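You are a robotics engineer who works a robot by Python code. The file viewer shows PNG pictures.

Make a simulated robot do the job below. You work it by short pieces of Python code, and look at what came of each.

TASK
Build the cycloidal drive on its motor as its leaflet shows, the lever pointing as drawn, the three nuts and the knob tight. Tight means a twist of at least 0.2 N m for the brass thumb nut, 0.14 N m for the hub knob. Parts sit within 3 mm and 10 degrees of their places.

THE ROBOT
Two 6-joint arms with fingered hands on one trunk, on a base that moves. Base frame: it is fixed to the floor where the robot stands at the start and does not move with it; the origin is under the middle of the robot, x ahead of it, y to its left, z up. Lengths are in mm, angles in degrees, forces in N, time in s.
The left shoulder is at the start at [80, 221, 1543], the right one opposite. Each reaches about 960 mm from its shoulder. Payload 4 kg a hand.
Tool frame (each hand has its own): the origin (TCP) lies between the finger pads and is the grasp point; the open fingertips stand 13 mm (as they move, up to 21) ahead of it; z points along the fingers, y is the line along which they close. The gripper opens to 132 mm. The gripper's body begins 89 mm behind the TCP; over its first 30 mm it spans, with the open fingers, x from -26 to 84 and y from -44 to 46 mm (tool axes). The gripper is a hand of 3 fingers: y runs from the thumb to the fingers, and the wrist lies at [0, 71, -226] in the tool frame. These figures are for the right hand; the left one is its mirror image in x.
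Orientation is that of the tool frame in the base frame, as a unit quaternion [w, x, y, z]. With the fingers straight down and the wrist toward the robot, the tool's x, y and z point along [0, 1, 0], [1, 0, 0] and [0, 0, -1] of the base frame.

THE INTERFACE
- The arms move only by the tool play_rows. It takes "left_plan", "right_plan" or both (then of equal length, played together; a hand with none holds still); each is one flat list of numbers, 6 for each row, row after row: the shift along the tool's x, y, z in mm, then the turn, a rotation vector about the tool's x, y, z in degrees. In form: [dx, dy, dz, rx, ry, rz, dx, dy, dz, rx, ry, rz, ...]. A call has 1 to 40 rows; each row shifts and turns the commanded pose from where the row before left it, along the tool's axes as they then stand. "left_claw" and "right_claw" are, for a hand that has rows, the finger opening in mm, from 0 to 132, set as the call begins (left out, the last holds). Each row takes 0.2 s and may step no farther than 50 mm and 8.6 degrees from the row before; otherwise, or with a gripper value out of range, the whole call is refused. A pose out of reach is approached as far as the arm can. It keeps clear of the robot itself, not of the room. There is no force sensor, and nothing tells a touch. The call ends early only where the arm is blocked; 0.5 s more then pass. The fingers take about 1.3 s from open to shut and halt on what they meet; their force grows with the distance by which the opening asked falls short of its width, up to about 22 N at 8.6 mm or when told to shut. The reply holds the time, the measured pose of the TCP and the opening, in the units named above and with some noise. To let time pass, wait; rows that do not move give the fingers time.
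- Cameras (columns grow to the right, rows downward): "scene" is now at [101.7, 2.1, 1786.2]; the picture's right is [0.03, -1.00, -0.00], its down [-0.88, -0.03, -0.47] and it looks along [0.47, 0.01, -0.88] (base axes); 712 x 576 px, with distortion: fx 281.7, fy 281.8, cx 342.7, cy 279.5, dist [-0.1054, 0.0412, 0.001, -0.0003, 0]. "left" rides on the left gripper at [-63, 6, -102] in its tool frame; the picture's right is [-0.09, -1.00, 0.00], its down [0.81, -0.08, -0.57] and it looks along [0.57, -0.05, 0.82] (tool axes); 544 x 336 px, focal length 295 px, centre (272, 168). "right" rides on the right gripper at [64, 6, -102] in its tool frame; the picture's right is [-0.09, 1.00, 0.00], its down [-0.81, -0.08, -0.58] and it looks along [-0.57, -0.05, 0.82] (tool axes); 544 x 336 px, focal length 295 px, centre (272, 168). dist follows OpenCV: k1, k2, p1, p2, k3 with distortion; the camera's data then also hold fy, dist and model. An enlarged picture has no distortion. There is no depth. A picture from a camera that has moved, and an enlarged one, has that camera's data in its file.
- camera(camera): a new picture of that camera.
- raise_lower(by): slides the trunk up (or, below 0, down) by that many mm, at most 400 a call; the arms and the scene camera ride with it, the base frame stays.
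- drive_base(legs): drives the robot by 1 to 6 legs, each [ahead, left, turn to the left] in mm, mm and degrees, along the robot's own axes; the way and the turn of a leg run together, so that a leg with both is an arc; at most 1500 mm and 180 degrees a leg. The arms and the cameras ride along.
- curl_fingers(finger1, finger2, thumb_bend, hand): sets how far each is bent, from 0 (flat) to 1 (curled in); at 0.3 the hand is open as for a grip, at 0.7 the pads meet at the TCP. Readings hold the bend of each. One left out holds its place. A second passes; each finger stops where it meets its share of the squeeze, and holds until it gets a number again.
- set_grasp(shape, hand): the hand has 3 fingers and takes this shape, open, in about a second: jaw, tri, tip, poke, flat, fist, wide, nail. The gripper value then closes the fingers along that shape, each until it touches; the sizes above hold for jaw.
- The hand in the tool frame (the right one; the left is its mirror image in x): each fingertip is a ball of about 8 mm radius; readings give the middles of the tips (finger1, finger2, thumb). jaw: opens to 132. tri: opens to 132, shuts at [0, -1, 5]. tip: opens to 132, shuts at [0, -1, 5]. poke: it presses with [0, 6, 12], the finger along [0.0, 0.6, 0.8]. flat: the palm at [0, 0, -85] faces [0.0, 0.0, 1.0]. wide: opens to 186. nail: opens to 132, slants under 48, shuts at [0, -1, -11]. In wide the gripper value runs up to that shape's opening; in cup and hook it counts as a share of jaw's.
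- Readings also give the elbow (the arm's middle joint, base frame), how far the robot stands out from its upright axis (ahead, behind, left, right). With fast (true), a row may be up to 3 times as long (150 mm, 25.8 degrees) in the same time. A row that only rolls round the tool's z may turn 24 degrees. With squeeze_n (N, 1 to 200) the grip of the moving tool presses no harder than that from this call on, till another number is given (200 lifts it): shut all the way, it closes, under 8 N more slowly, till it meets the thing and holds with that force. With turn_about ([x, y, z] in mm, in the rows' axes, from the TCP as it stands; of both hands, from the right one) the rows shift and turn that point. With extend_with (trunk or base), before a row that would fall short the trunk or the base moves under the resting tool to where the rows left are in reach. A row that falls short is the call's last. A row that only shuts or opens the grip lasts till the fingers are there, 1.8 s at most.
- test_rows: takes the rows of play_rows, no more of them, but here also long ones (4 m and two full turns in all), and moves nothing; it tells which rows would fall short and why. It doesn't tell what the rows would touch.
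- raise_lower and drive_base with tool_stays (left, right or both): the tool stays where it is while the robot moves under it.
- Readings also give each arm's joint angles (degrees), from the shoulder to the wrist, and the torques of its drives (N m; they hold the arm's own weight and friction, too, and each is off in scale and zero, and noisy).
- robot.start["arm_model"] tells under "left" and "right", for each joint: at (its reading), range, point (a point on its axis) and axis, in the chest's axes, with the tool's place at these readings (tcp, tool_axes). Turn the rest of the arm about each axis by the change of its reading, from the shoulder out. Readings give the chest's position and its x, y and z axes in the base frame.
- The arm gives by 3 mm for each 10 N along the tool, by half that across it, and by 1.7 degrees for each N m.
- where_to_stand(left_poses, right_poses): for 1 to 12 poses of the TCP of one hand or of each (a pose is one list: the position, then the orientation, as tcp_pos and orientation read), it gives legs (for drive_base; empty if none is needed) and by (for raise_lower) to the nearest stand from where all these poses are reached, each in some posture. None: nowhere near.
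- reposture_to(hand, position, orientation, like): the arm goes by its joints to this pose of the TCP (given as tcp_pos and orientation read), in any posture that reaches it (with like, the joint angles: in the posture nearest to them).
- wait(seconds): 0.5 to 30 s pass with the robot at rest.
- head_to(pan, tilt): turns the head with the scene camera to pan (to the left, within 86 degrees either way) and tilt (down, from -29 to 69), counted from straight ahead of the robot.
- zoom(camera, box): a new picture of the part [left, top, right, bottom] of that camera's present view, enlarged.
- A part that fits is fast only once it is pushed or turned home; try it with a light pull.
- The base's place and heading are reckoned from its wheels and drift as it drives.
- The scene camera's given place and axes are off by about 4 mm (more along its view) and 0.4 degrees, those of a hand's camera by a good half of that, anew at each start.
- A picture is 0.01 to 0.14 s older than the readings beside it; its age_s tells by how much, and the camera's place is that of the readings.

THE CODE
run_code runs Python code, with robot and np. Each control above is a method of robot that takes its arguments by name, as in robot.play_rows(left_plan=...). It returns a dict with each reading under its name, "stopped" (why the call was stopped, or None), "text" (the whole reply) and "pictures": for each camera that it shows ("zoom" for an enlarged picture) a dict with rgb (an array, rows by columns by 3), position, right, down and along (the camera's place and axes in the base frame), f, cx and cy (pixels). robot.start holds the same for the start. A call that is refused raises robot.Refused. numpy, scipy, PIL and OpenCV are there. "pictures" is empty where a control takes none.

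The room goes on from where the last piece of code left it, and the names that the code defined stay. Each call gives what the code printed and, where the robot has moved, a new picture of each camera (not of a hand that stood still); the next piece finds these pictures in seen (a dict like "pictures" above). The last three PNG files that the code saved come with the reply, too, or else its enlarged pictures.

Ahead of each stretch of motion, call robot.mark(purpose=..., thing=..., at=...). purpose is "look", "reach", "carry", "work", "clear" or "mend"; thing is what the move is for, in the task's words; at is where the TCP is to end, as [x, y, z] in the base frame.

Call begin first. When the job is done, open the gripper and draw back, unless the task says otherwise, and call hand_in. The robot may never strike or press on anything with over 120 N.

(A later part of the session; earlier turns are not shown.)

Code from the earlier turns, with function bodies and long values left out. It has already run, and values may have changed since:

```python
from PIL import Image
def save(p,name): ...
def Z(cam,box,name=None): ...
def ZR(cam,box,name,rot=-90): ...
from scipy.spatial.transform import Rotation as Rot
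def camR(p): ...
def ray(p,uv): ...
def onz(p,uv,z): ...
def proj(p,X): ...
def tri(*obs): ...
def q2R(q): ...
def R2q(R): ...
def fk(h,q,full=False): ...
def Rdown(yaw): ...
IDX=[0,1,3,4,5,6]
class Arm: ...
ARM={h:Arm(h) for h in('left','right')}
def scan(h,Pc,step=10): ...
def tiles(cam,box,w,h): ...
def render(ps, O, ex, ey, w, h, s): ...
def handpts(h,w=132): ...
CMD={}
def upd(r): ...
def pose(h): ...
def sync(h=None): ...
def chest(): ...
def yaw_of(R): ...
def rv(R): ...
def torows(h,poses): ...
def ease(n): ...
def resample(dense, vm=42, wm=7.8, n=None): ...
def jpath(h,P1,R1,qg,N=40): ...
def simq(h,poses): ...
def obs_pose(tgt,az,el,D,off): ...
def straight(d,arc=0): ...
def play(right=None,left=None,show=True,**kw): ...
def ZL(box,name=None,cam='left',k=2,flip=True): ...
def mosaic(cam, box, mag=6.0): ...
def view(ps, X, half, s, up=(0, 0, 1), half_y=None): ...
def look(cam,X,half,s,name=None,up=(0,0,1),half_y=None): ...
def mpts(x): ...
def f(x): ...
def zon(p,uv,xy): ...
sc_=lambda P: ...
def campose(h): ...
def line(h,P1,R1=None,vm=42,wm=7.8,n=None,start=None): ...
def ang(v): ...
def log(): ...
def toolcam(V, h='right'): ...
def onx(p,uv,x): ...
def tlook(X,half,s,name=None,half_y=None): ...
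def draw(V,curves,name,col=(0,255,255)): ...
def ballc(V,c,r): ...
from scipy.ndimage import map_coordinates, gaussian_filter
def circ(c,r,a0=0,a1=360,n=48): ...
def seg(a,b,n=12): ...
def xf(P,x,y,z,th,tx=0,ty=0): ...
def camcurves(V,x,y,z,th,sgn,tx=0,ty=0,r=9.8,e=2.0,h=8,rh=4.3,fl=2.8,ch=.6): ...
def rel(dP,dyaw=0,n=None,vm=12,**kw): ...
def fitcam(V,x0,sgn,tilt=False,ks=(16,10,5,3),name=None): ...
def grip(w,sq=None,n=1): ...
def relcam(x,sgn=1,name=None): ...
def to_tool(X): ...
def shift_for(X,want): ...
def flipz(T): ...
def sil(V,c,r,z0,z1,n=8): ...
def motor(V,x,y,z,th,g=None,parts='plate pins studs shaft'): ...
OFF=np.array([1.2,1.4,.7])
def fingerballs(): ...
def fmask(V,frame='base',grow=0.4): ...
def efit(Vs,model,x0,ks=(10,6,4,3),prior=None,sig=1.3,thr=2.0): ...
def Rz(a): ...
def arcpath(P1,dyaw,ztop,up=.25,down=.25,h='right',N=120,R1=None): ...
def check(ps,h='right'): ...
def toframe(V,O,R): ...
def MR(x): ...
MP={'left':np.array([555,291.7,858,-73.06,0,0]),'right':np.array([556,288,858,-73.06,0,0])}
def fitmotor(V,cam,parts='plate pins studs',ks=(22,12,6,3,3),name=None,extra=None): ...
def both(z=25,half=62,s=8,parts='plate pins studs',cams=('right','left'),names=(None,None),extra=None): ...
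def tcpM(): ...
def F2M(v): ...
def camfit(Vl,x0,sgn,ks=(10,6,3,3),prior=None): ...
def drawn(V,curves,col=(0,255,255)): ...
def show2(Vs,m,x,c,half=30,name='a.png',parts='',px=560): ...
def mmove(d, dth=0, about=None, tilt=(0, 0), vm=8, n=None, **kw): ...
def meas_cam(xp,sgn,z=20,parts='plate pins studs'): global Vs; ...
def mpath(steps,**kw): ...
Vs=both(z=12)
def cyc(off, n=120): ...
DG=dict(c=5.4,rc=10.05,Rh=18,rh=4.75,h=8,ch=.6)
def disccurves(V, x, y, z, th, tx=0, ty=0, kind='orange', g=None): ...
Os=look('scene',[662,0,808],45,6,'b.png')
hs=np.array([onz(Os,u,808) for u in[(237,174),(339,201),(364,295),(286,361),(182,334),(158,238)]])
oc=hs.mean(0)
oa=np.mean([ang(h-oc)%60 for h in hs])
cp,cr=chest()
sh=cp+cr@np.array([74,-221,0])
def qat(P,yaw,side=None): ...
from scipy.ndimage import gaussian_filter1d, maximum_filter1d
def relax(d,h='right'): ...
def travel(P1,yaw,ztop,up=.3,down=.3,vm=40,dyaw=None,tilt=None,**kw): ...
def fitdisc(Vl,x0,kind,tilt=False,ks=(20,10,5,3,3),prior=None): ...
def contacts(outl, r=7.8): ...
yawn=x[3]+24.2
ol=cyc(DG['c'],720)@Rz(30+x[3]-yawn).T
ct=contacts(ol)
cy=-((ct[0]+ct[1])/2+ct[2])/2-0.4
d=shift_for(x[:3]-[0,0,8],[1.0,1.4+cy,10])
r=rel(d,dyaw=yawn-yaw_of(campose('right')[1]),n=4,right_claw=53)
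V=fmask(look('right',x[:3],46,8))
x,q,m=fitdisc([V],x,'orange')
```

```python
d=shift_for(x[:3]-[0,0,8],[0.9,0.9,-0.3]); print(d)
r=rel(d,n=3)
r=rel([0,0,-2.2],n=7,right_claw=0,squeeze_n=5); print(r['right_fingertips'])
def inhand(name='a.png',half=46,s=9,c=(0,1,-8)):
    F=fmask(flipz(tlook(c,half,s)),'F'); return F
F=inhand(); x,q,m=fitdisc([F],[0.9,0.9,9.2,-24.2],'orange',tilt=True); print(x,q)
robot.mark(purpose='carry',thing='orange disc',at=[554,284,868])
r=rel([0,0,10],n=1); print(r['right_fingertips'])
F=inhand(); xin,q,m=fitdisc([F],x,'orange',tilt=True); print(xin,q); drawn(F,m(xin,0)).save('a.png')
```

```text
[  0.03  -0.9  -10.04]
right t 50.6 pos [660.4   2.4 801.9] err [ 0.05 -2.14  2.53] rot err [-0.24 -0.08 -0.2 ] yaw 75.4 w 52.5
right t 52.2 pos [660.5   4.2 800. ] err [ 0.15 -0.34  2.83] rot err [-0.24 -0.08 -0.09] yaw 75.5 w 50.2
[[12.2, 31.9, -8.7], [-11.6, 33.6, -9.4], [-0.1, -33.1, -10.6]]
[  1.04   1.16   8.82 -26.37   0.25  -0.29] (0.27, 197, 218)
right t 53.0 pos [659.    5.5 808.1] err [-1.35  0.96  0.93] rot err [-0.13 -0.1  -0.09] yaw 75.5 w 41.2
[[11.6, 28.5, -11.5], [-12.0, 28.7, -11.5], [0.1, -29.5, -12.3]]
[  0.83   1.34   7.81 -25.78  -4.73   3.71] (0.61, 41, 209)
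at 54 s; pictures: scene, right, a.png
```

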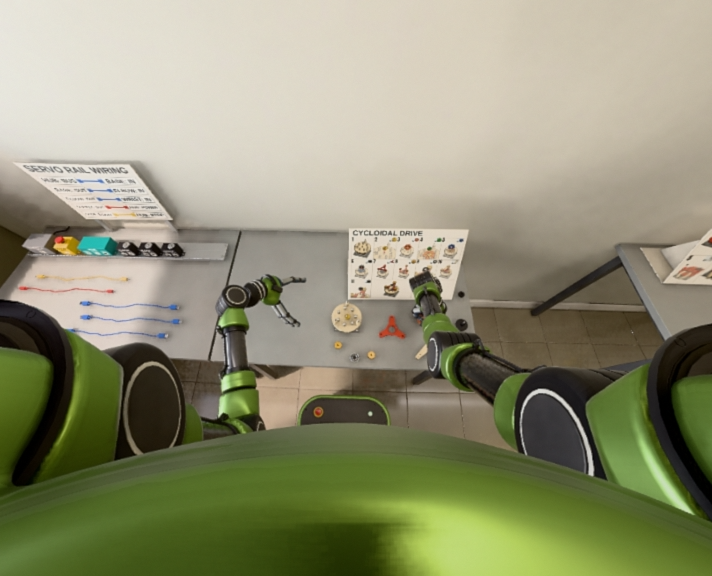

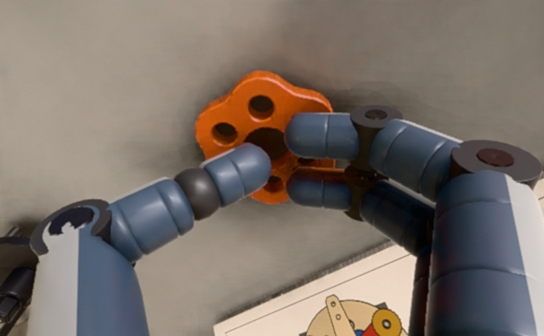

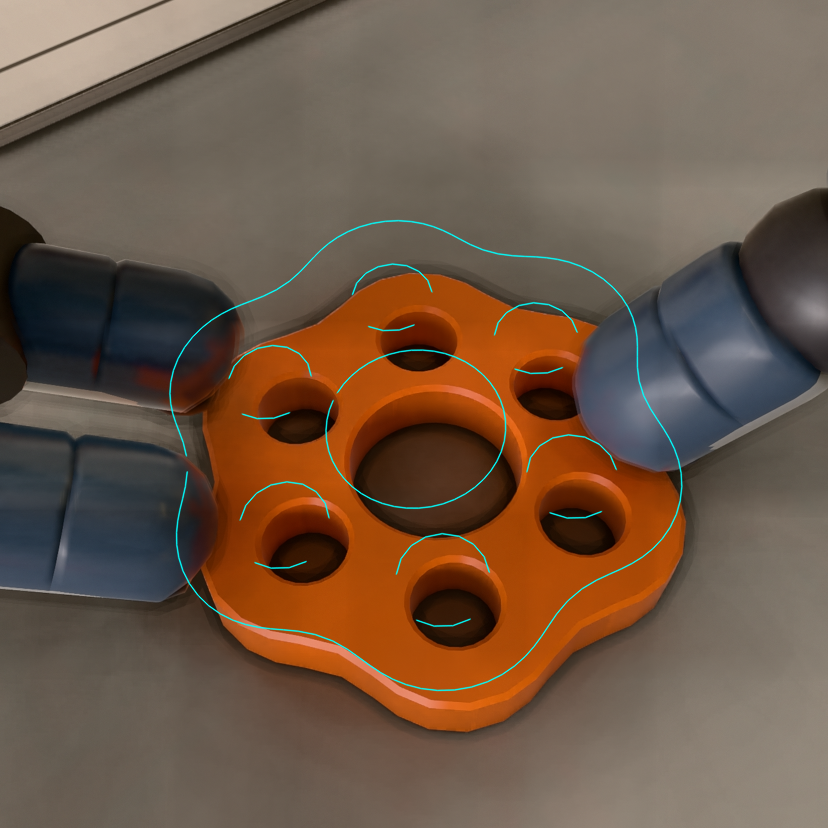

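```python
robot.mark(purpose='mend',thing='orange disc (grip anew with level fingers)',at=[661,4,814])
r=rel([0,0,20],vm=12,squeeze_n=200)
r=upd(robot.set_grasp(shape='jaw',hand='right'))
r=rel([0,0,-4],n=5,right_claw=58); print(r['right_fingertips'])
V=fmask(look('right',[661,2,808],46,8)); x,q,m=fitdisc([V],[661,1.5,808.5,50],'orange',ks=(30,20,10,5,3,3)); print(x,q,to_tool(x[:3]-[0,0,8])); drawn(V,m(x,0)).save('a.png')
```

```text
right t 55.4 pos [661.3   3.4 826.7] err [ 0.95 -1.14 -0.47] rot err [ 0.1  -0.13  0.02] yaw 75.6 w 0.0
right t 58.7 pos [660.9   3.5 825. ] err [ 0.55 -1.04  1.83] rot err [-0.01 -0.11  0.02] yaw 75.6 w 58.0
[[12.0, 35.4, 4.0], [-11.9, 36.8, 4.8], [-0.1, -38.6, 4.1]]
[658.76   1.38 808.21  47.18] (0.28, 214, 246) [ 2.16 -1.4  23.58]
at 59 s; pictures: scene, right, a.png
```

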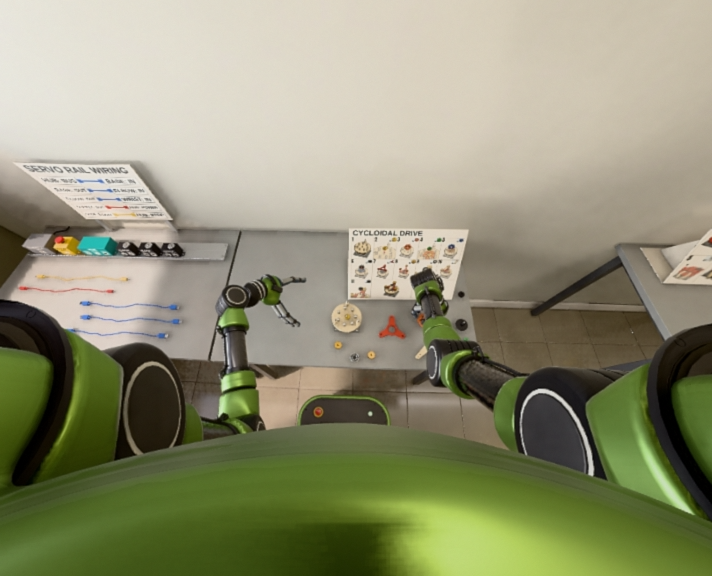

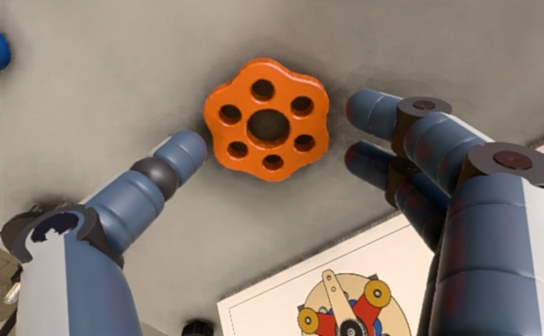

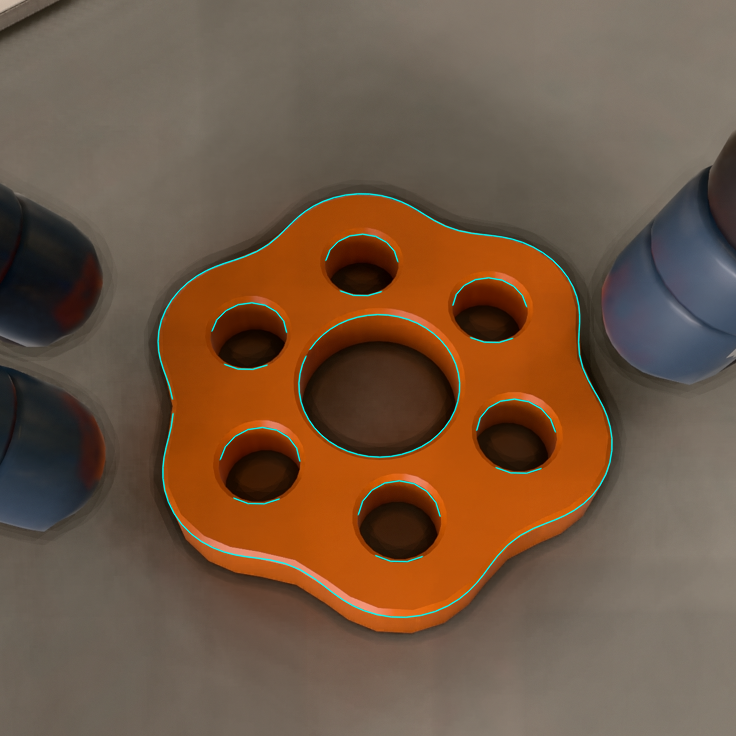

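```python
yawn=x[3]+24.2
def align_move(X,want,yaw,**kw):
    P,R=campose('right'); dy=(yaw-yaw_of(R)+180)%360-180; R2=Rz(dy)@R
    return rel(np.array(X)-R2@np.array(want,float)-P,dyaw=dy,**kw)
r=align_move(x[:3]-[0,0,8],[1.0,0.6,12.6],yawn,n=4); print(r['right_fingertips'])
F=inhand(c=(0,1,7)); x,q,m=fitdisc([F],[0.6,1,-5.2,-24.2],'orange',tilt=True); print(x,q)
r=grip(0,5)
for i in range(2):
    r=upd(robot.wait(seconds=0.5)); print(r['right_fingertips'],r['right_width'])
F=inhand(c=(0,1,7)); x,q,m=fitdisc([F],x,'orange',tilt=True); print(x,q); drawn(F,m(x,0)).save('a.png')
Vl=look('left',campose('right')[0]+[0,0,-8],50,10,'b.png',half_y=25)
```

```text
right t 59.9 pos [658.7   1.  814.4] err [ 0.05 -1.84  2.21] rot err [ 0.11 -0.02  0.29] yaw 71.7 w 58.3
[[12.0, 35.4, 4.0], [-11.9, 36.8, 4.8], [-0.1, -38.6, 4.1]]
[  0.3    1.5   -5.61 -24.49   0.1   -0.04] (0.27, 213, 246)
right t 60.7 pos [658.9   1.  814.9] err [ 0.25 -1.84  2.71] rot err [-0.11  0.02  0.06] yaw 71.5 w 49.4
[[12.0, 31.7, 5.4], [-11.9, 32.9, 5.4], [0.1, -34.8, 4.6]] [0.56, 0.55, 0.55]
[[12.1, 32.0, 5.3], [-12.2, 32.1, 4.4], [0.6, -33.7, 4.2]] 49.0
[[11.9, 31.0, 5.4], [-12.2, 32.1, 4.4], [0.6, -33.7, 4.2]] 49.0
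[  0.63   2.05  -5.56 -25.18   0.25  -0.23] (0.29, 195, 218)
at 62 s; pictures: scene, right, a.png, b.png
```

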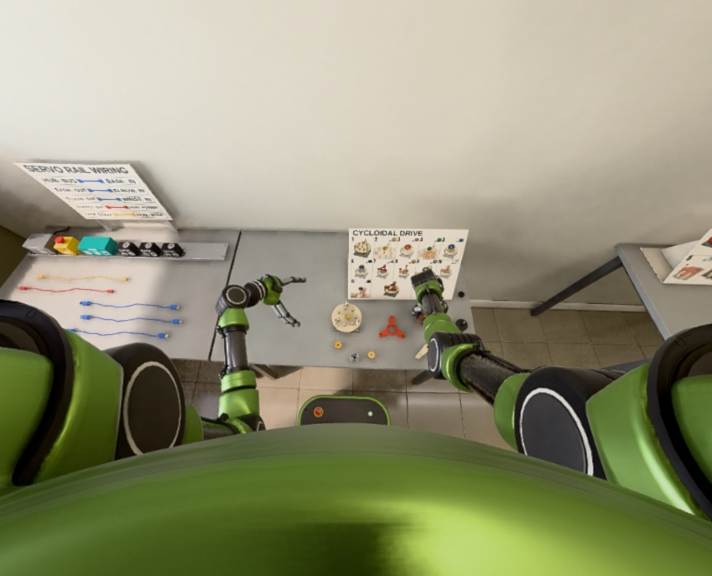

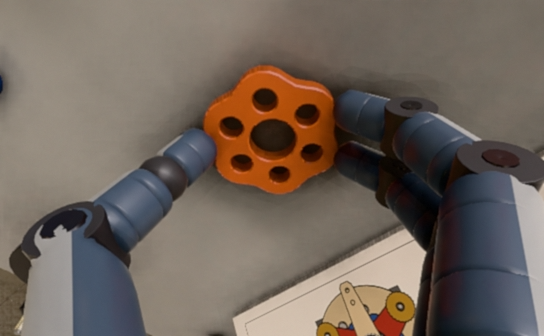

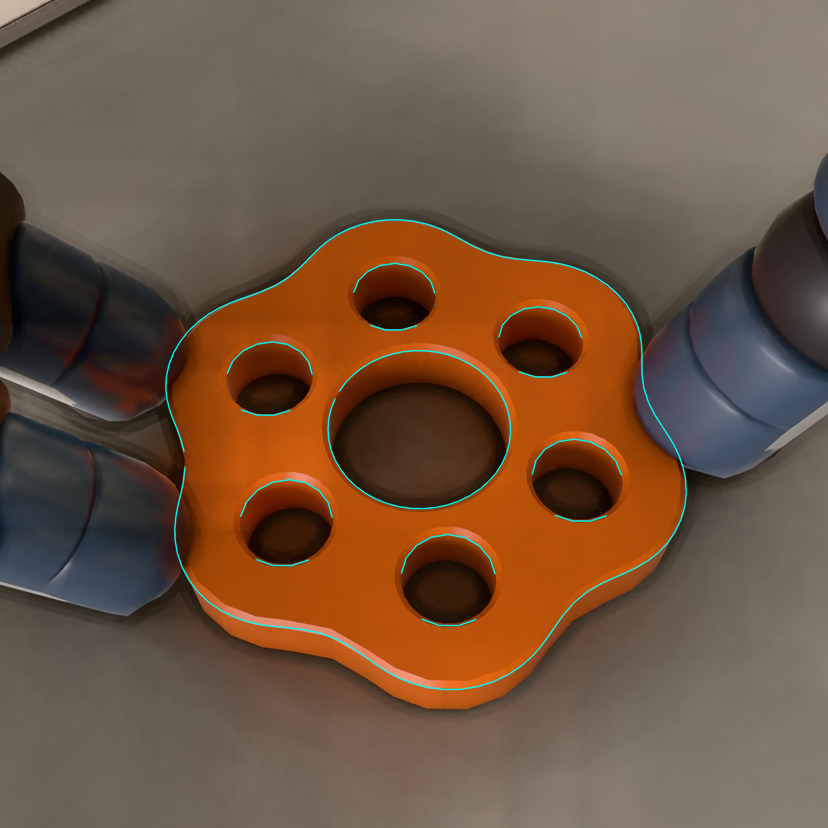

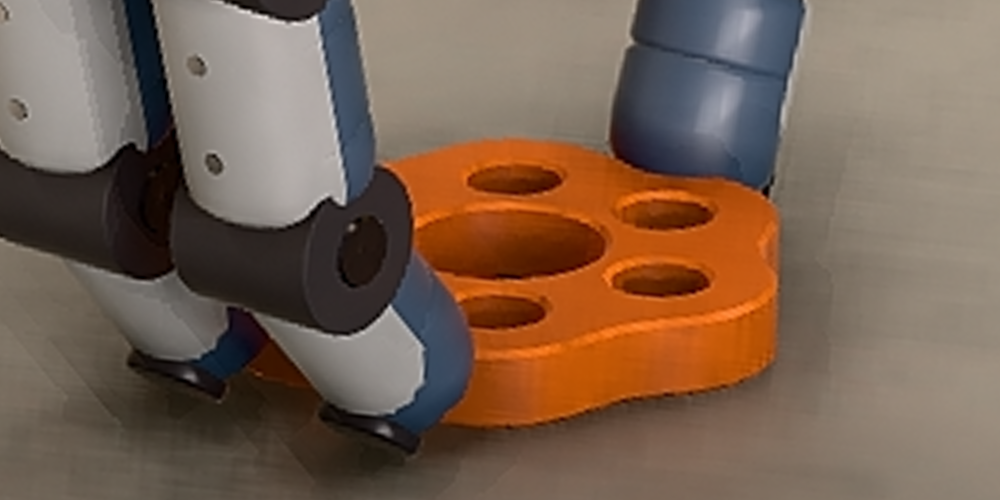

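```python
robot.mark(purpose='carry',thing='orange disc',at=[554,284,882])
r=mpath([[0,0,1.5],[0,0,1.5],[0,0,2.5],[0,0,3]]); print(r['right_fingertips'])
F=inhand(c=(0,1,7)); xin,q,m=fitdisc([F],x,'orange',tilt=True); print(xin,q); drawn(F,m(xin,0)).resize((600,600)).save('a.png')
```

```text
right t 63.1 pos [658.9   0.7 820.4] err [ 0.25 -2.14 -0.29] rot err [ 0.   -0.    0.18] yaw 71.6 w 41.1
[[11.9, 28.0, 5.1], [-12.5, 27.7, 5.1], [-0.1, -29.3, 3.7]]
[ -0.6    2.47  -6.61 -25.55   3.59  -1.21] (0.85, 49, 209)
at 63 s; pictures: scene, right, a.png
```

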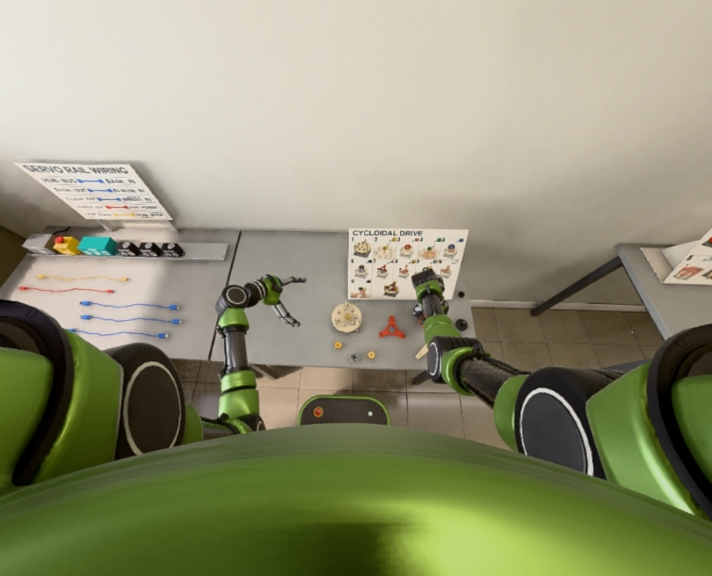

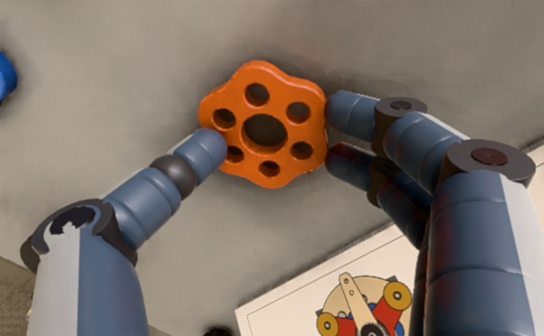

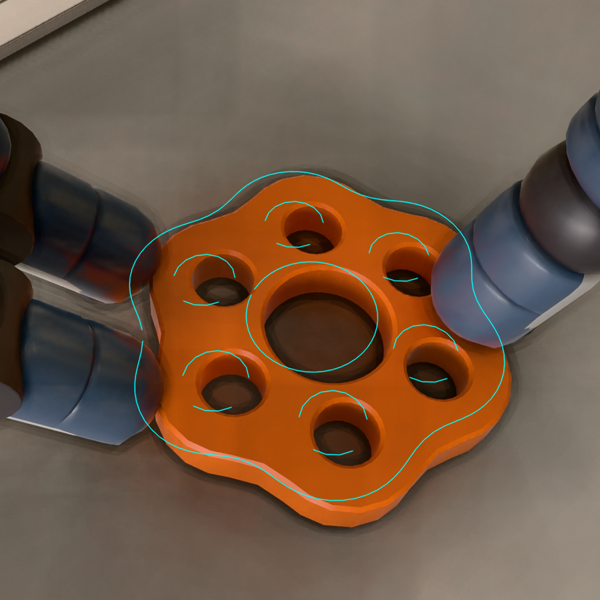

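```python
Vl=look('left',campose('right')[0]+[0,0,-8],50,10,'b.png',half_y=25)
p0=robot.start['pictures']['right']; pc=toolcam(robot.camera(camera='right')['pictures']['right']); p0=dict(pc,rgb=p0['rgb'],position=pc['position']-OFF)
print('open: thumb tip',onx(p0,(97,162),0),'IP',onx(p0,(93,185),0),'MCP',onx(p0,(42,228),11),'finger tip',onx(p0,(470,105),12),'DIP',onx(p0,(500,103),22))
Image.fromarray(np.hstack([p0['rgb'][60:280,0:150],p0['rgb'][60:280,394:544]])).resize((900,660),Image.LANCZOS).save('a.png')
```

```text
open: thumb tip [ -0.   -75.36   0.68] IP [  0.   -68.71 -15.66] MCP [ 11.   -60.73 -48.45] finger tip [12.   74.14  0.91] DIP [ 22.    68.93 -19.8 ]
at 63 s; pictures: b.png, a.png
```

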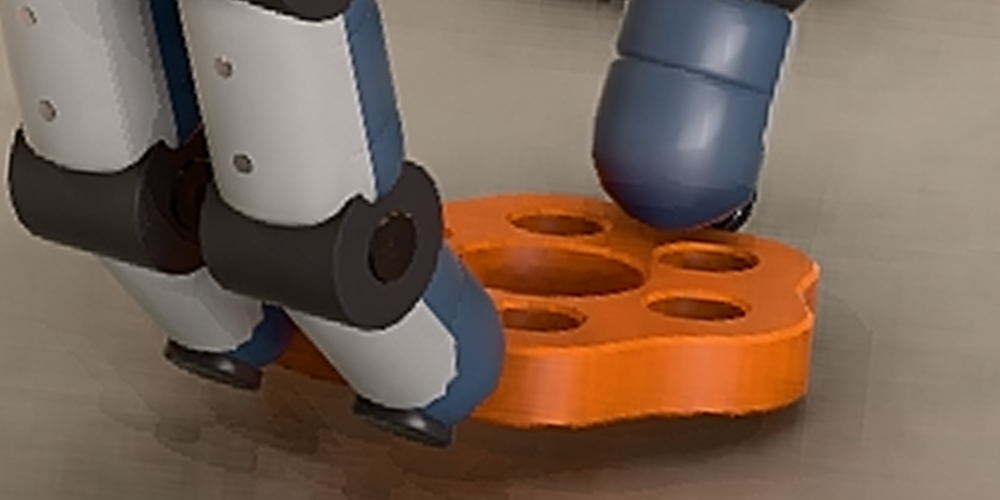

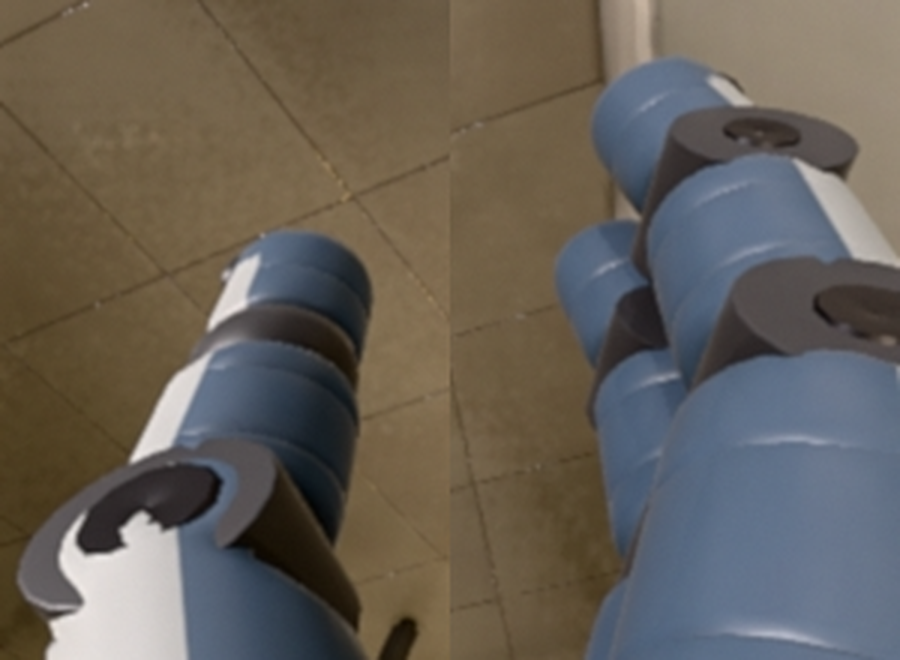

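```python
def Rt(yaw,a): return Rdown(yaw)@Rot.from_euler('x',-a,degrees=True).as_matrix()   # a>0: thumb lower
robot.mark(purpose='mend',thing='orange disc (grip anew, thumb lower)',at=[658,0,813])
P,R=CMD['right']
r=play(right=line('right',P+R@np.array([0,-1.5,3.0]),Rt(yaw_of(R),2.0),n=4),right_claw=62,squeeze_n=200); print(r['right_fingertips'])
V=fmask(look('right',[658,-2,808],46,8)); x,q,m=fitdisc([V],[658,-2,808.3,45],'orange',ks=(30,20,10,5,3,3)); print(x,q,to_tool(x[:3]-[0,0,8])); drawn(V,m(x,0)).resize((500,500)).save('a.png')
```

```text
right t 64.6 pos [657.4   0.4 820.5] err [-0.77 -1.02  2.81] rot err [-0.5  -0.06  0.17] yaw 71.6 w 65.7
[[12.4, 39.1, 5.7], [-12.1, 38.4, 4.7], [-0.5, -43.8, 4.6]]
[663.86  -5.05 797.37  43.84] (1.05, 40, 246) [-7.6 -3.6 31.6]
at 65 s; pictures: scene, right, a.png
```

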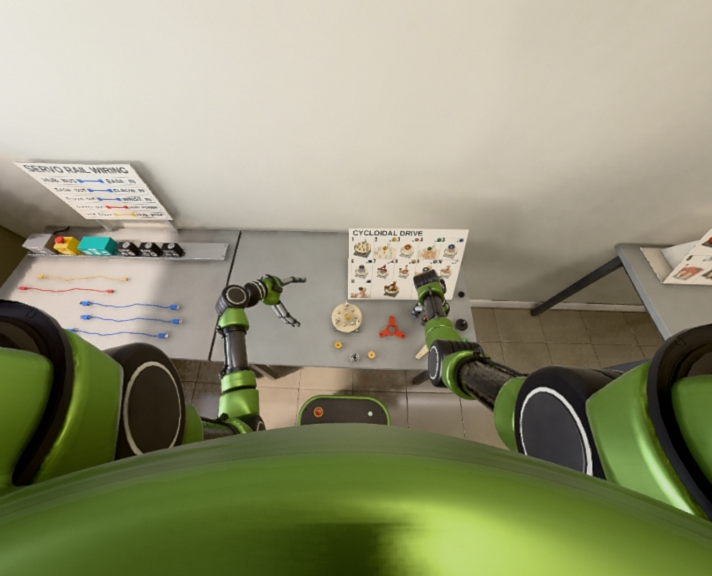

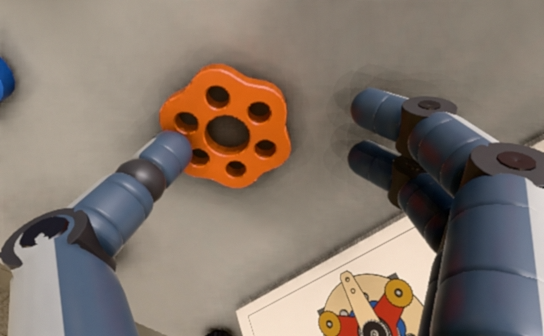

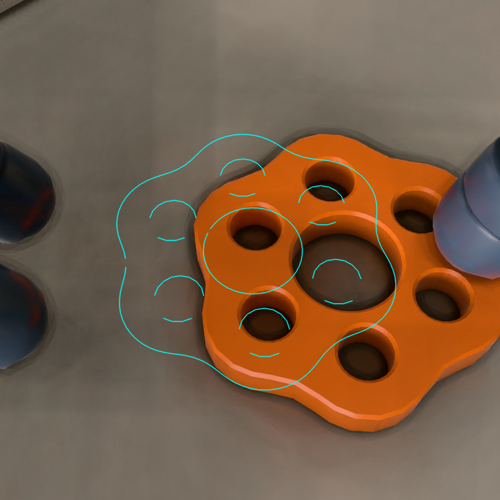

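```python
def coarse(V,curves,rng=120,step=3):
    g=gaussian_filter(V['rgb'].astype(float),(2,2,0)); gy,gx=np.gradient(g,axis=(0,1))
    U=[proj(V,c) for c in curves]; Tn=np.vstack([np.gradient(u,axis=0) for u in U]); U=np.vstack(U); Tn/=np.linalg.norm(Tn,axis=1)[:,None]+1e-9; N=np.c_[-Tn[:,1],Tn[:,0]]
    H,W_=g.shape[:2]; best=(-1,0,0)
    for du in range(-rng,rng+1,step):
        for dv in range(-rng,rng+1,step):
            u=np.clip(np.round(U[:,0]+du).astype(int),0,W_-1);v=np.clip(np.round(U[:,1]+dv).astype(int),0,H-1)
            s=np.minimum(np.linalg.norm(gx[v,u]*N[:,:1]+gy[v,u]*N[:,1:],axis=1),6)
            if 'mask' in V: s=s*~V['mask'][v,u]
            s=s.sum()
            if s>best[0]: best=(s,du,dv)
    return best
def seek(V,curvefn,x0,angs=(0,),rng=60):
    # coarse place search at fixed height; curvefn(x)
    best=None
    for a in angs:
        x=np.array(x0,float); x[3]+=a; s,du,dv=coarse(V,curvefn(x),rng)
        x[:3]=onz(V,proj(V,x[:3])[0]+[du,dv],x[2])
        if best is None or s>best[0]: best=(s,x)
    return best[1]
c=onz(V,(345*736/500,255*736/500),808.3); print(c)
x0=seek(V,lambda x:disccurves(V,*x),np.r_[c,45],angs=(-6,-3,0,3,6),rng=30); x,q,m=fitdisc([V],x0,'orange',ks=(10,5,3,3)); print(x,q)
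P,R=CMD['right']; yawn=x[3]+24.2; d=x[:3]-Rt(yawn,2)@np.array([1,.6,0])-campose('right')[0]+(pose('right')[0]-P)*[0,0,0]; d[2]=0
r=play(right=[(P+[0,0,6],R),(P+d*.35+[0,0,9],R),(P+d*.8+[0,0,8],Rt(yawn,2)),(P+d+[0,0,6],Rt(yawn,2))],right_claw=59)
V=fmask(look('right',x[:3],46,8)); x0=seek(V,lambda x:disccurves(V,*x),x,rng=30); x,q,m=fitdisc([V],x0,'orange',ks=(10,5,3,3)); print(x,q,to_tool(x[:3]-[0,0,8])); drawn(V,m(x,0)).resize((500,500)).save('a.png')
```

```text
[650.08 -17.5  808.3 ]
[649.01 -17.27 808.65  43.73] (0.28, 192, 219)
right t 66.1 pos [651.  -17.1 823.9] err [ 0.62 -0.33  0.21] rot err [-0.07 -0.3  -0.08] yaw 67.8 w 58.3
[649.32 -15.86 808.48  43.6 ] (0.27, 218, 246) [ 1.89  2.01 24.12]
at 66 s; pictures: scene, right, a.png
```

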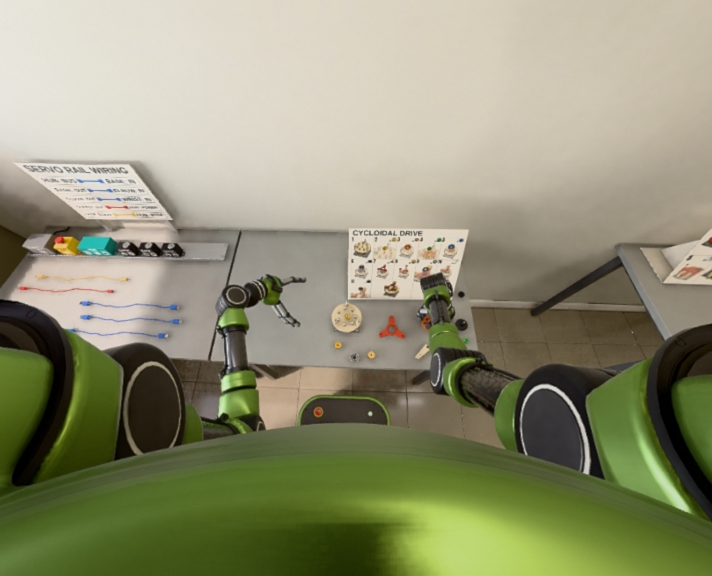

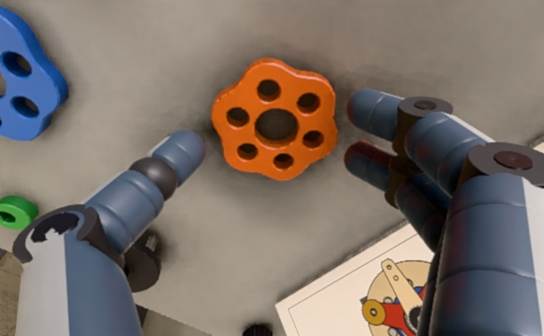

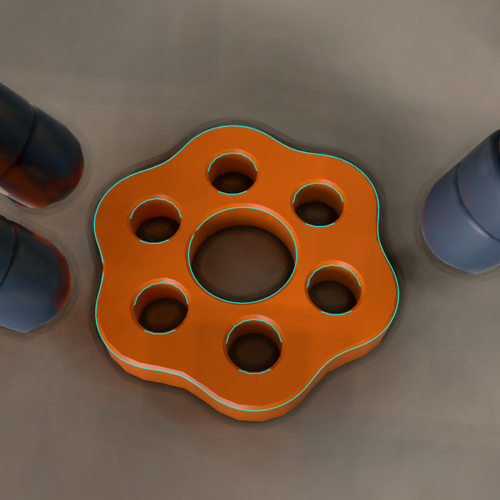

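```python
r=rel(shift_for(x[:3]-[0,0,8],[1.3,0.9,10.9]),n=4); print(r['right_fingertips'])
F=inhand(c=(0,1,7)); x,q,m=fitdisc([F],[0.9,1.3,-4.4,-24.2,0,2],'orange',tilt=True); print(x,q)
r=grip(0,4)
r=upd(robot.wait(seconds=0.5)); print(r['right_fingertips'],r['right_width'])
F=inhand(c=(0,1,7)); x,q,m=fitdisc([F],x,'orange',tilt=True); print(x,q)
robot.mark(purpose='carry',thing='orange disc',at=[554,284,882])
r=mpath([[0,0,1.5],[0,0,1.5],[0,0,2.5]]); print(r['right_fingertips'])
F=inhand(c=(0,1,7)); xin,q,m=fitdisc([F],x,'orange',tilt=True); print(xin,q); drawn(F,m(xin,0)).resize((600,600)).save('a.png')
Vl=look('left',campose('right')[0]+[0,0,-8],50,10,'b.png',half_y=25)
```

```text
right t 67.3 pos [649.1 -15.4 814.7] err [-1.37 -0.3   4.17] rot err [-0.5  -0.09 -0.08] yaw 67.8 w 58.8
[[11.4, 36.1, 5.2], [-12.3, 37.3, 5.1], [-0.2, -39.5, 3.6]]
[  1.87   0.56  -6.55 -24.01   0.28   1.3 ] (0.45, 217, 246)
right t 68.7 pos [648.9 -17.3 814.6] err [-1.57 -2.2   4.07] rot err [-0.72 -0.05 -0.19] yaw 67.7 w 49.6
[[12.1, 29.6, 4.4], [-12.1, 28.3, 4.9], [0.3, -37.1, 3.4]] [0.58, 0.57, 0.52]
[[12.1, 29.6, 4.4], [-12.1, 28.3, 4.9], [0.3, -37.1, 3.4]] 49.6
[  1.75  -1.55 -11.13 -28.67  -1.11  10.07] (0.79, 53, 225)
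right t 70.4 pos [649.9 -16.3 817.2] err [-0.57 -1.2   1.17] rot err [-0.07 -0.3  -0.08] yaw 67.8 w 46.9
[[12.2, 27.4, 4.2], [-12.1, 28.3, 4.9], [0.1, -35.6, 4.1]]
[ -0.76   0.73  -9.37 -26.26  -0.09   2.69] (0.9, 137, 217)
at 70 s; pictures: scene, right, a.png, b.png
```

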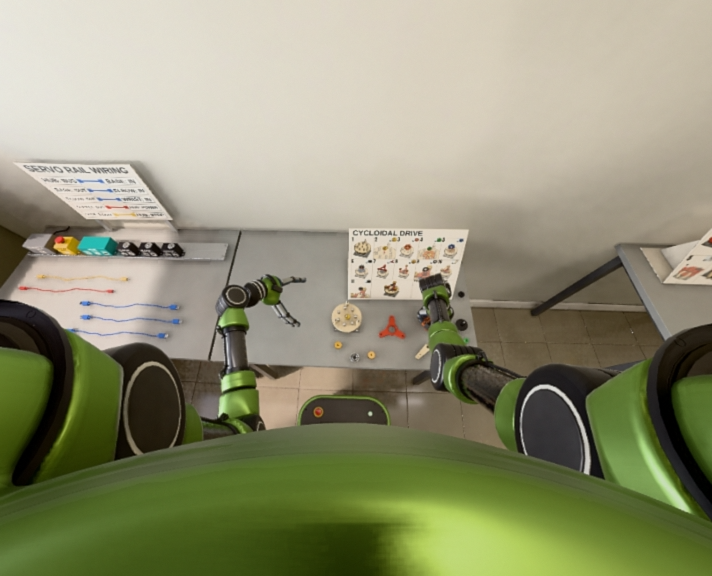

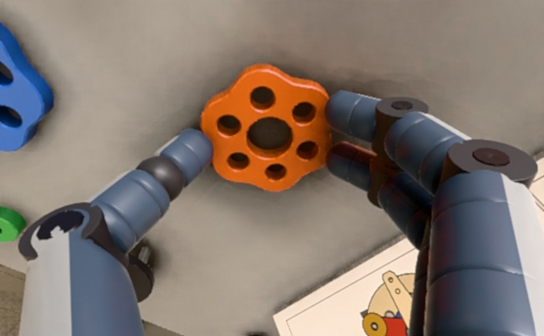

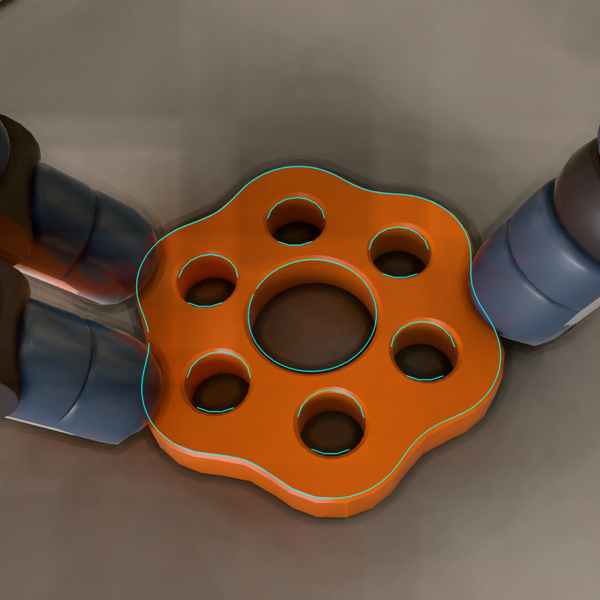

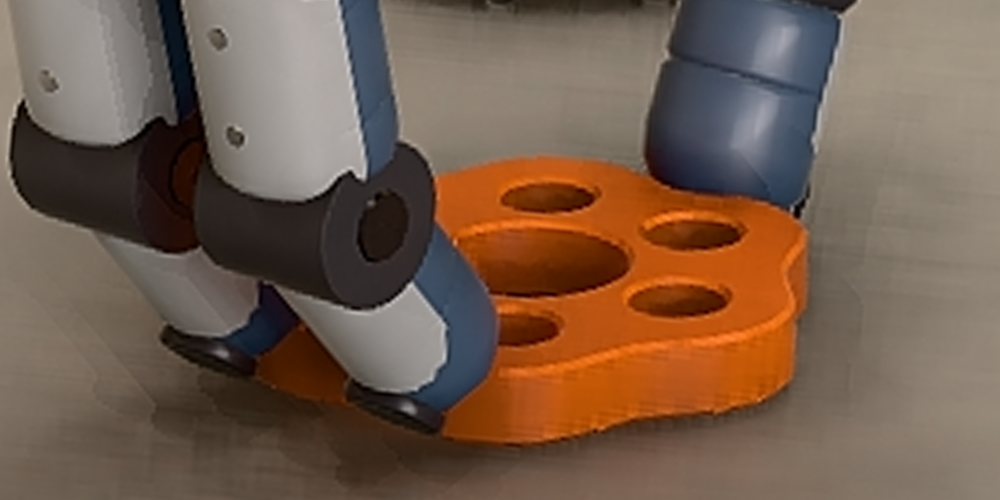

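```python
robot.mark(purpose='mend',thing='orange disc (nail grip between middle hole and lobe)',at=[644,0,799])
P,R=CMD['right']
dense=[(P,R),(P+[0,0,1.5],R),(P+[0,0,10],R),(P+[-3,10,20],Rdown(90)),(P+[-4,14,20],Rdown(101))]
r=play(right=[(P+[0,0,.5],R),(P+[0,0,2],R)]+resample(dense[1:],vm=12),right_claw=66,squeeze_n=200)
r=upd(robot.set_grasp(shape='nail',hand='right'))
V=fmask(look('right',[648,-18,808],46,8)); x0=seek(V,lambda x:disccurves(V,*x),[648,-19,808.4,42],angs=(-4,0,4),rng=60); x,q,m=fitdisc([V],x0,'orange',ks=(10,5,3,3)); print(x,q)
def align_to(X,want,R2,**kw):
    P,R=campose('right'); Pc,Rc=CMD['right']; vm=kw.pop('vm',12); n=kw.pop('n',None)
    return play(right=line('right',Pc+np.array(X)-R2@np.array(want,float)-P,R2,vm=vm,n=n),**kw)
r=align_to(x[:3]-[0,0,8],[1.1,1.4-18.2,14],Rdown(x[3]+60),n=7,right_claw=19); print(r['right_fingertips'])
V=fmask(look('right',x[:3],46,8)); x0=seek(V,lambda x:disccurves(V,*x),x,rng=24); x,q,m=fitdisc([V],x0,'orange',ks=(10,5,3,3)); print(x,q,to_tool(x[:3]-[0,0,8])); drawn(V,m(x,0)).resize((600,600)).save('a.png')
```

```text
right t 73.9 pos [645.8  -1.9 837.3] err [-0.67 -0.8   1.27] rot err [ 0.13 -0.1   0.02] yaw 101.0 w 65.3
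[647.55 -17.54 808.24  41.08] (0.26, 219, 246)
right t 76.8 pos [645.3  -1.5 812.8] err [-0.93 -2.05 -0.59] rot err [ 0.14 -0.22 -0.05] yaw 101.0 w 23.9
[[11.7, 18.9, -11.7], [-11.9, 19.9, -10.7], [0.5, -20.9, -12.0]]
[647.35 -17.42 808.31  41.15] (0.27, 169, 189) [  1.98 -16.26  13.66]
at 77 s; pictures: scene, right, a.png
```

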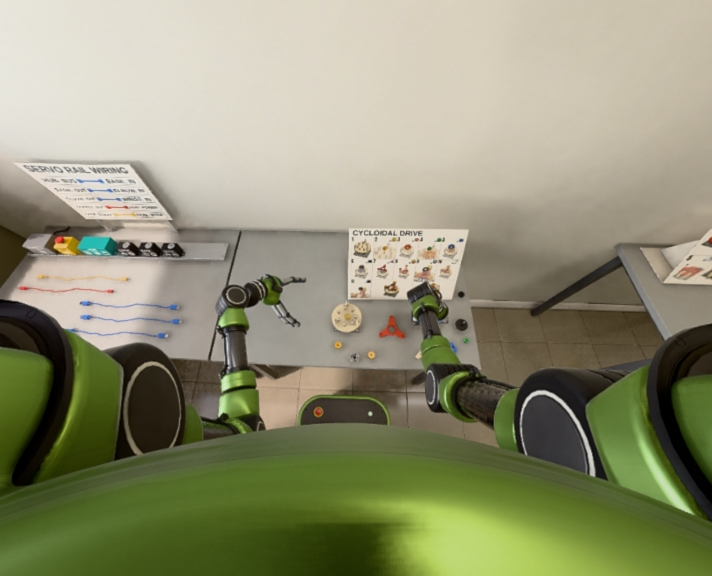

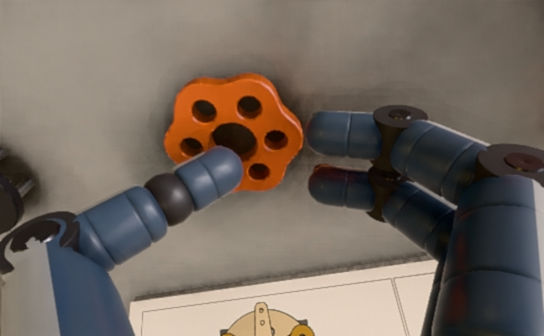

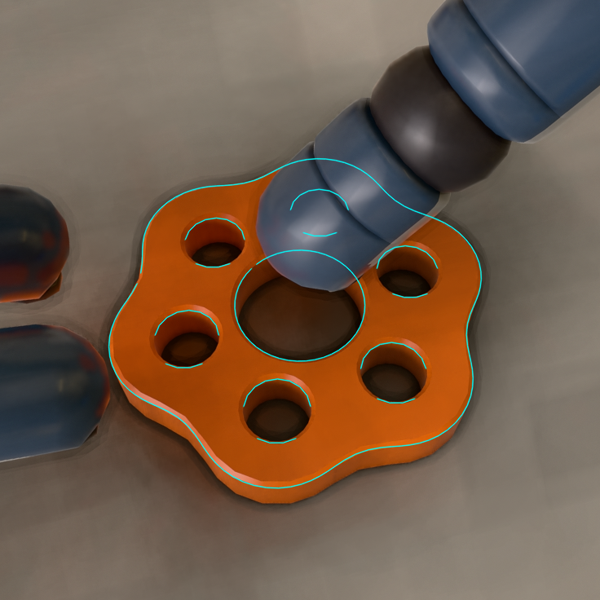

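```python
OFF=np.array([1.95,1.4,-.6])
r=rel(shift_for(x[:3]-[0,0,8],[1.95,1.4-18.6,-3.0]),n=5); print(r['right_fingertips'])
F=inhand(c=(0,-12,-8)); x0=seek(F,lambda x:disccurves(F,*x),[-17.2,1.95,10,0],rng=24); x,q,m=fitdisc([F],x0,'orange',tilt=True,ks=(10,5,3,3)); print(x,q)
r=grip(0,5)
r=upd(robot.wait(seconds=0.5)); print(r['right_fingertips'],r['right_width'])
robot.mark(purpose='carry',thing='orange disc',at=[556,302,872])
r=mpath([[0,0,2],[0,0,6]]); print(r['right_fingertips'])
F=inhand(c=(0,-12,-8)); x0=seek(F,lambda x:disccurves(F,*x),x[:4],rng=30); xin,q,m=fitdisc([F],x0,'orange',tilt=True); print(xin,q); drawn(F,m(xin,0)).resize((600,600)).save('a.png')
Vl=look('left',campose('right')[0]+[0,-10,8],50,10,'b.png',half_y=25)
```

```text
right t 78.5 pos [646.6   1.1 798.9] err [ 0.49 -0.42  2.17] rot err [ 0.14 -0.22 -0.05] yaw 101.0 w 19.2
[[12.0, 16.8, -11.4], [-11.7, 17.3, -11.1], [0.0, -19.2, -12.6]]
[-17.7    1.83  10.14   0.26   0.4   -0.18] (0.51, 139, 178)
right t 79.4 pos [646.5   1.2 798.4] err [ 0.39 -0.32  1.67] rot err [ 0.14 -0.22 -0.05] yaw 101.0 w 13.1
[[12.4, 14.1, -11.0], [-12.3, 13.0, -11.0], [-0.3, -14.8, -13.3]] [0.72, 0.72, 0.52]
[[12.4, 14.1, -11.0], [-11.7, 14.1, -10.5], [-0.3, -14.8, -13.3]] 12.3
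right t 80.7 pos [646.    1.2 804.3] err [-0.11 -0.32 -0.43] rot err [ 0.14 -0.22 -0.05] yaw 101.0 w 12.2
[[12.4, 14.1, -11.0], [-11.7, 14.1, -10.5], [-0.3, -14.8, -13.3]]
[-17.11   1.57  10.58   1.75   0.42   0.41] (0.51, 124, 150)
at 81 s; pictures: scene, right, a.png, b.png
```

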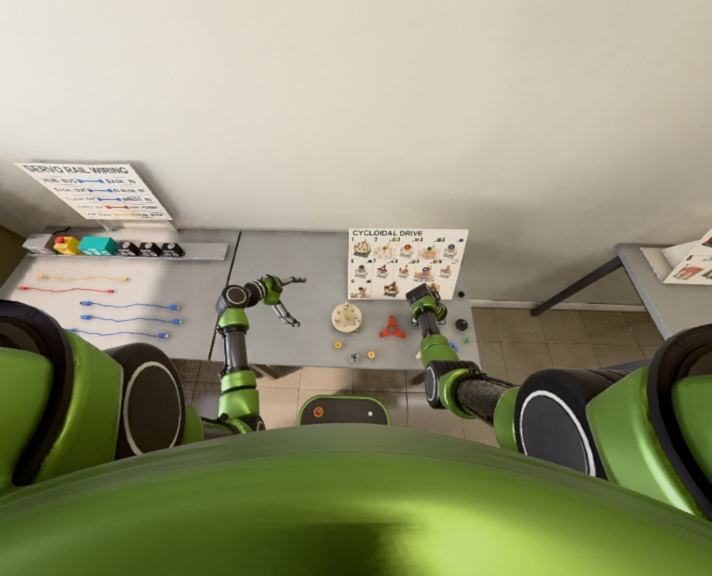

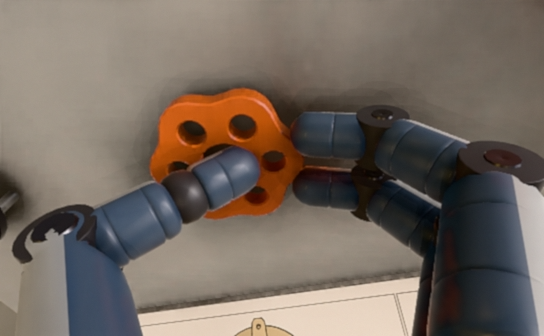

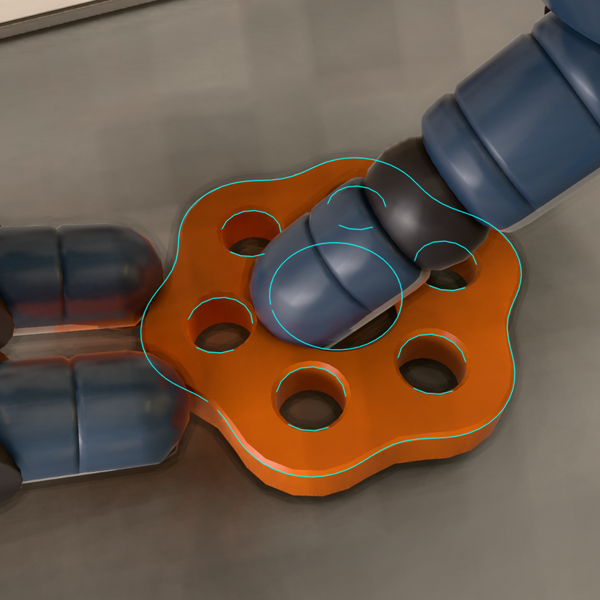

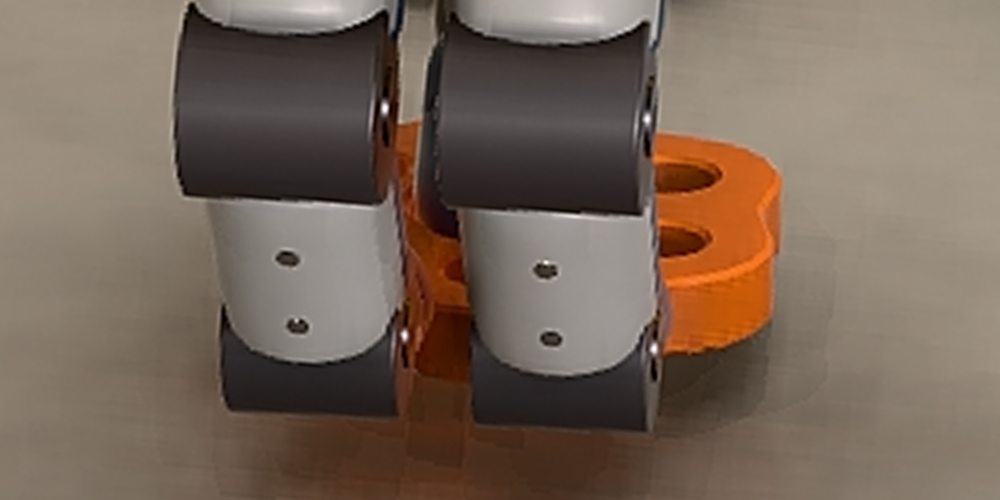

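```python
MC=np.array([553.3,286,856.8]); MTH=-72.8
def M2B(v): return MC+Rz(MTH)@np.array(v,float)
def place_pose(xin,vM,thM):
    yaw=MTH+thM-xin[3]; return M2B(vM)-Rz(yaw)@np.array(xin[:3]),yaw
Pt,yaw=place_pose(xin,[2,0,8+28],150); print(Pt,yaw,qat(Pt,yaw),qat(Pt-[0,0,15],yaw))
r=travel(Pt,yaw,908,up=.4,down=.2,vm=30)
def meas_disc(xp,kind,z=20,parts='plate pins studs',tiltprior=None):
    global Vs
    Vs=both(z=z,parts=parts); Vl=[Vs['right'],Vs['left']]
    x,q,m=fitdisc(Vl[:1],xp,kind,tilt=True,ks=(12,6,3)); print('right only',x,q)
    x,q,m=fitdisc(Vl,x,kind,tilt=True,ks=(6,3,3)); print('disc',x,q,'tcpM',tcpM()[0]); show2(Vs,m,x,[0,0,z],50); return x
MP['right'][:3]=MC
Vs=both(z=25); x=meas_disc(np.r_[F2M(xin[:3]),yaw_of(tcpM()[1])+xin[3],0,0],'orange',25)
```

```text
[559.71 300.26 882.22] 75.44998402885999 (27, array([ -35.,   30.,   37.,  -15., -104.,  -22.]), np.float64(0.0)) (27, array([-35.,  33.,  28., -15., -98., -21.]), np.float64(0.0))
rows 17 dyaw -26
right t 84.6 pos [558.4 299.7 882.4] err [-1.31 -0.56  0.18] rot err [-0.03 -0.23 -0.04] yaw 75.4 w 12.4
[[12.4, 14.1, -11.0], [-11.7, 13.5, -12.1], [-0.3, -14.8, -13.3]]
right motor [553.69 289.46 854.9  -72.54   0.33   0.32] (0.79, 109, 250)
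left motor [556.11 291.97 857.97 -73.1    0.01   0.01] (0.46, 167, 264)
right motor [553.69 289.52 854.79 -72.55   0.46   0.3 ] (0.75, 110, 255)
left motor [556.1  291.95 857.96 -73.11   0.01   0.01] (0.49, 164, 261)
right only [  6.7   -3.54  38.29 149.85  -0.97   1.43] (0.96, 77, 149)
disc [  6.74  -3.46  38.3  149.87  -1.17   1.29] (0.83, 102, 202) tcpM [-7.66  6.76 28.1 ]
at 85 s; pictures: scene, right, a.png
```

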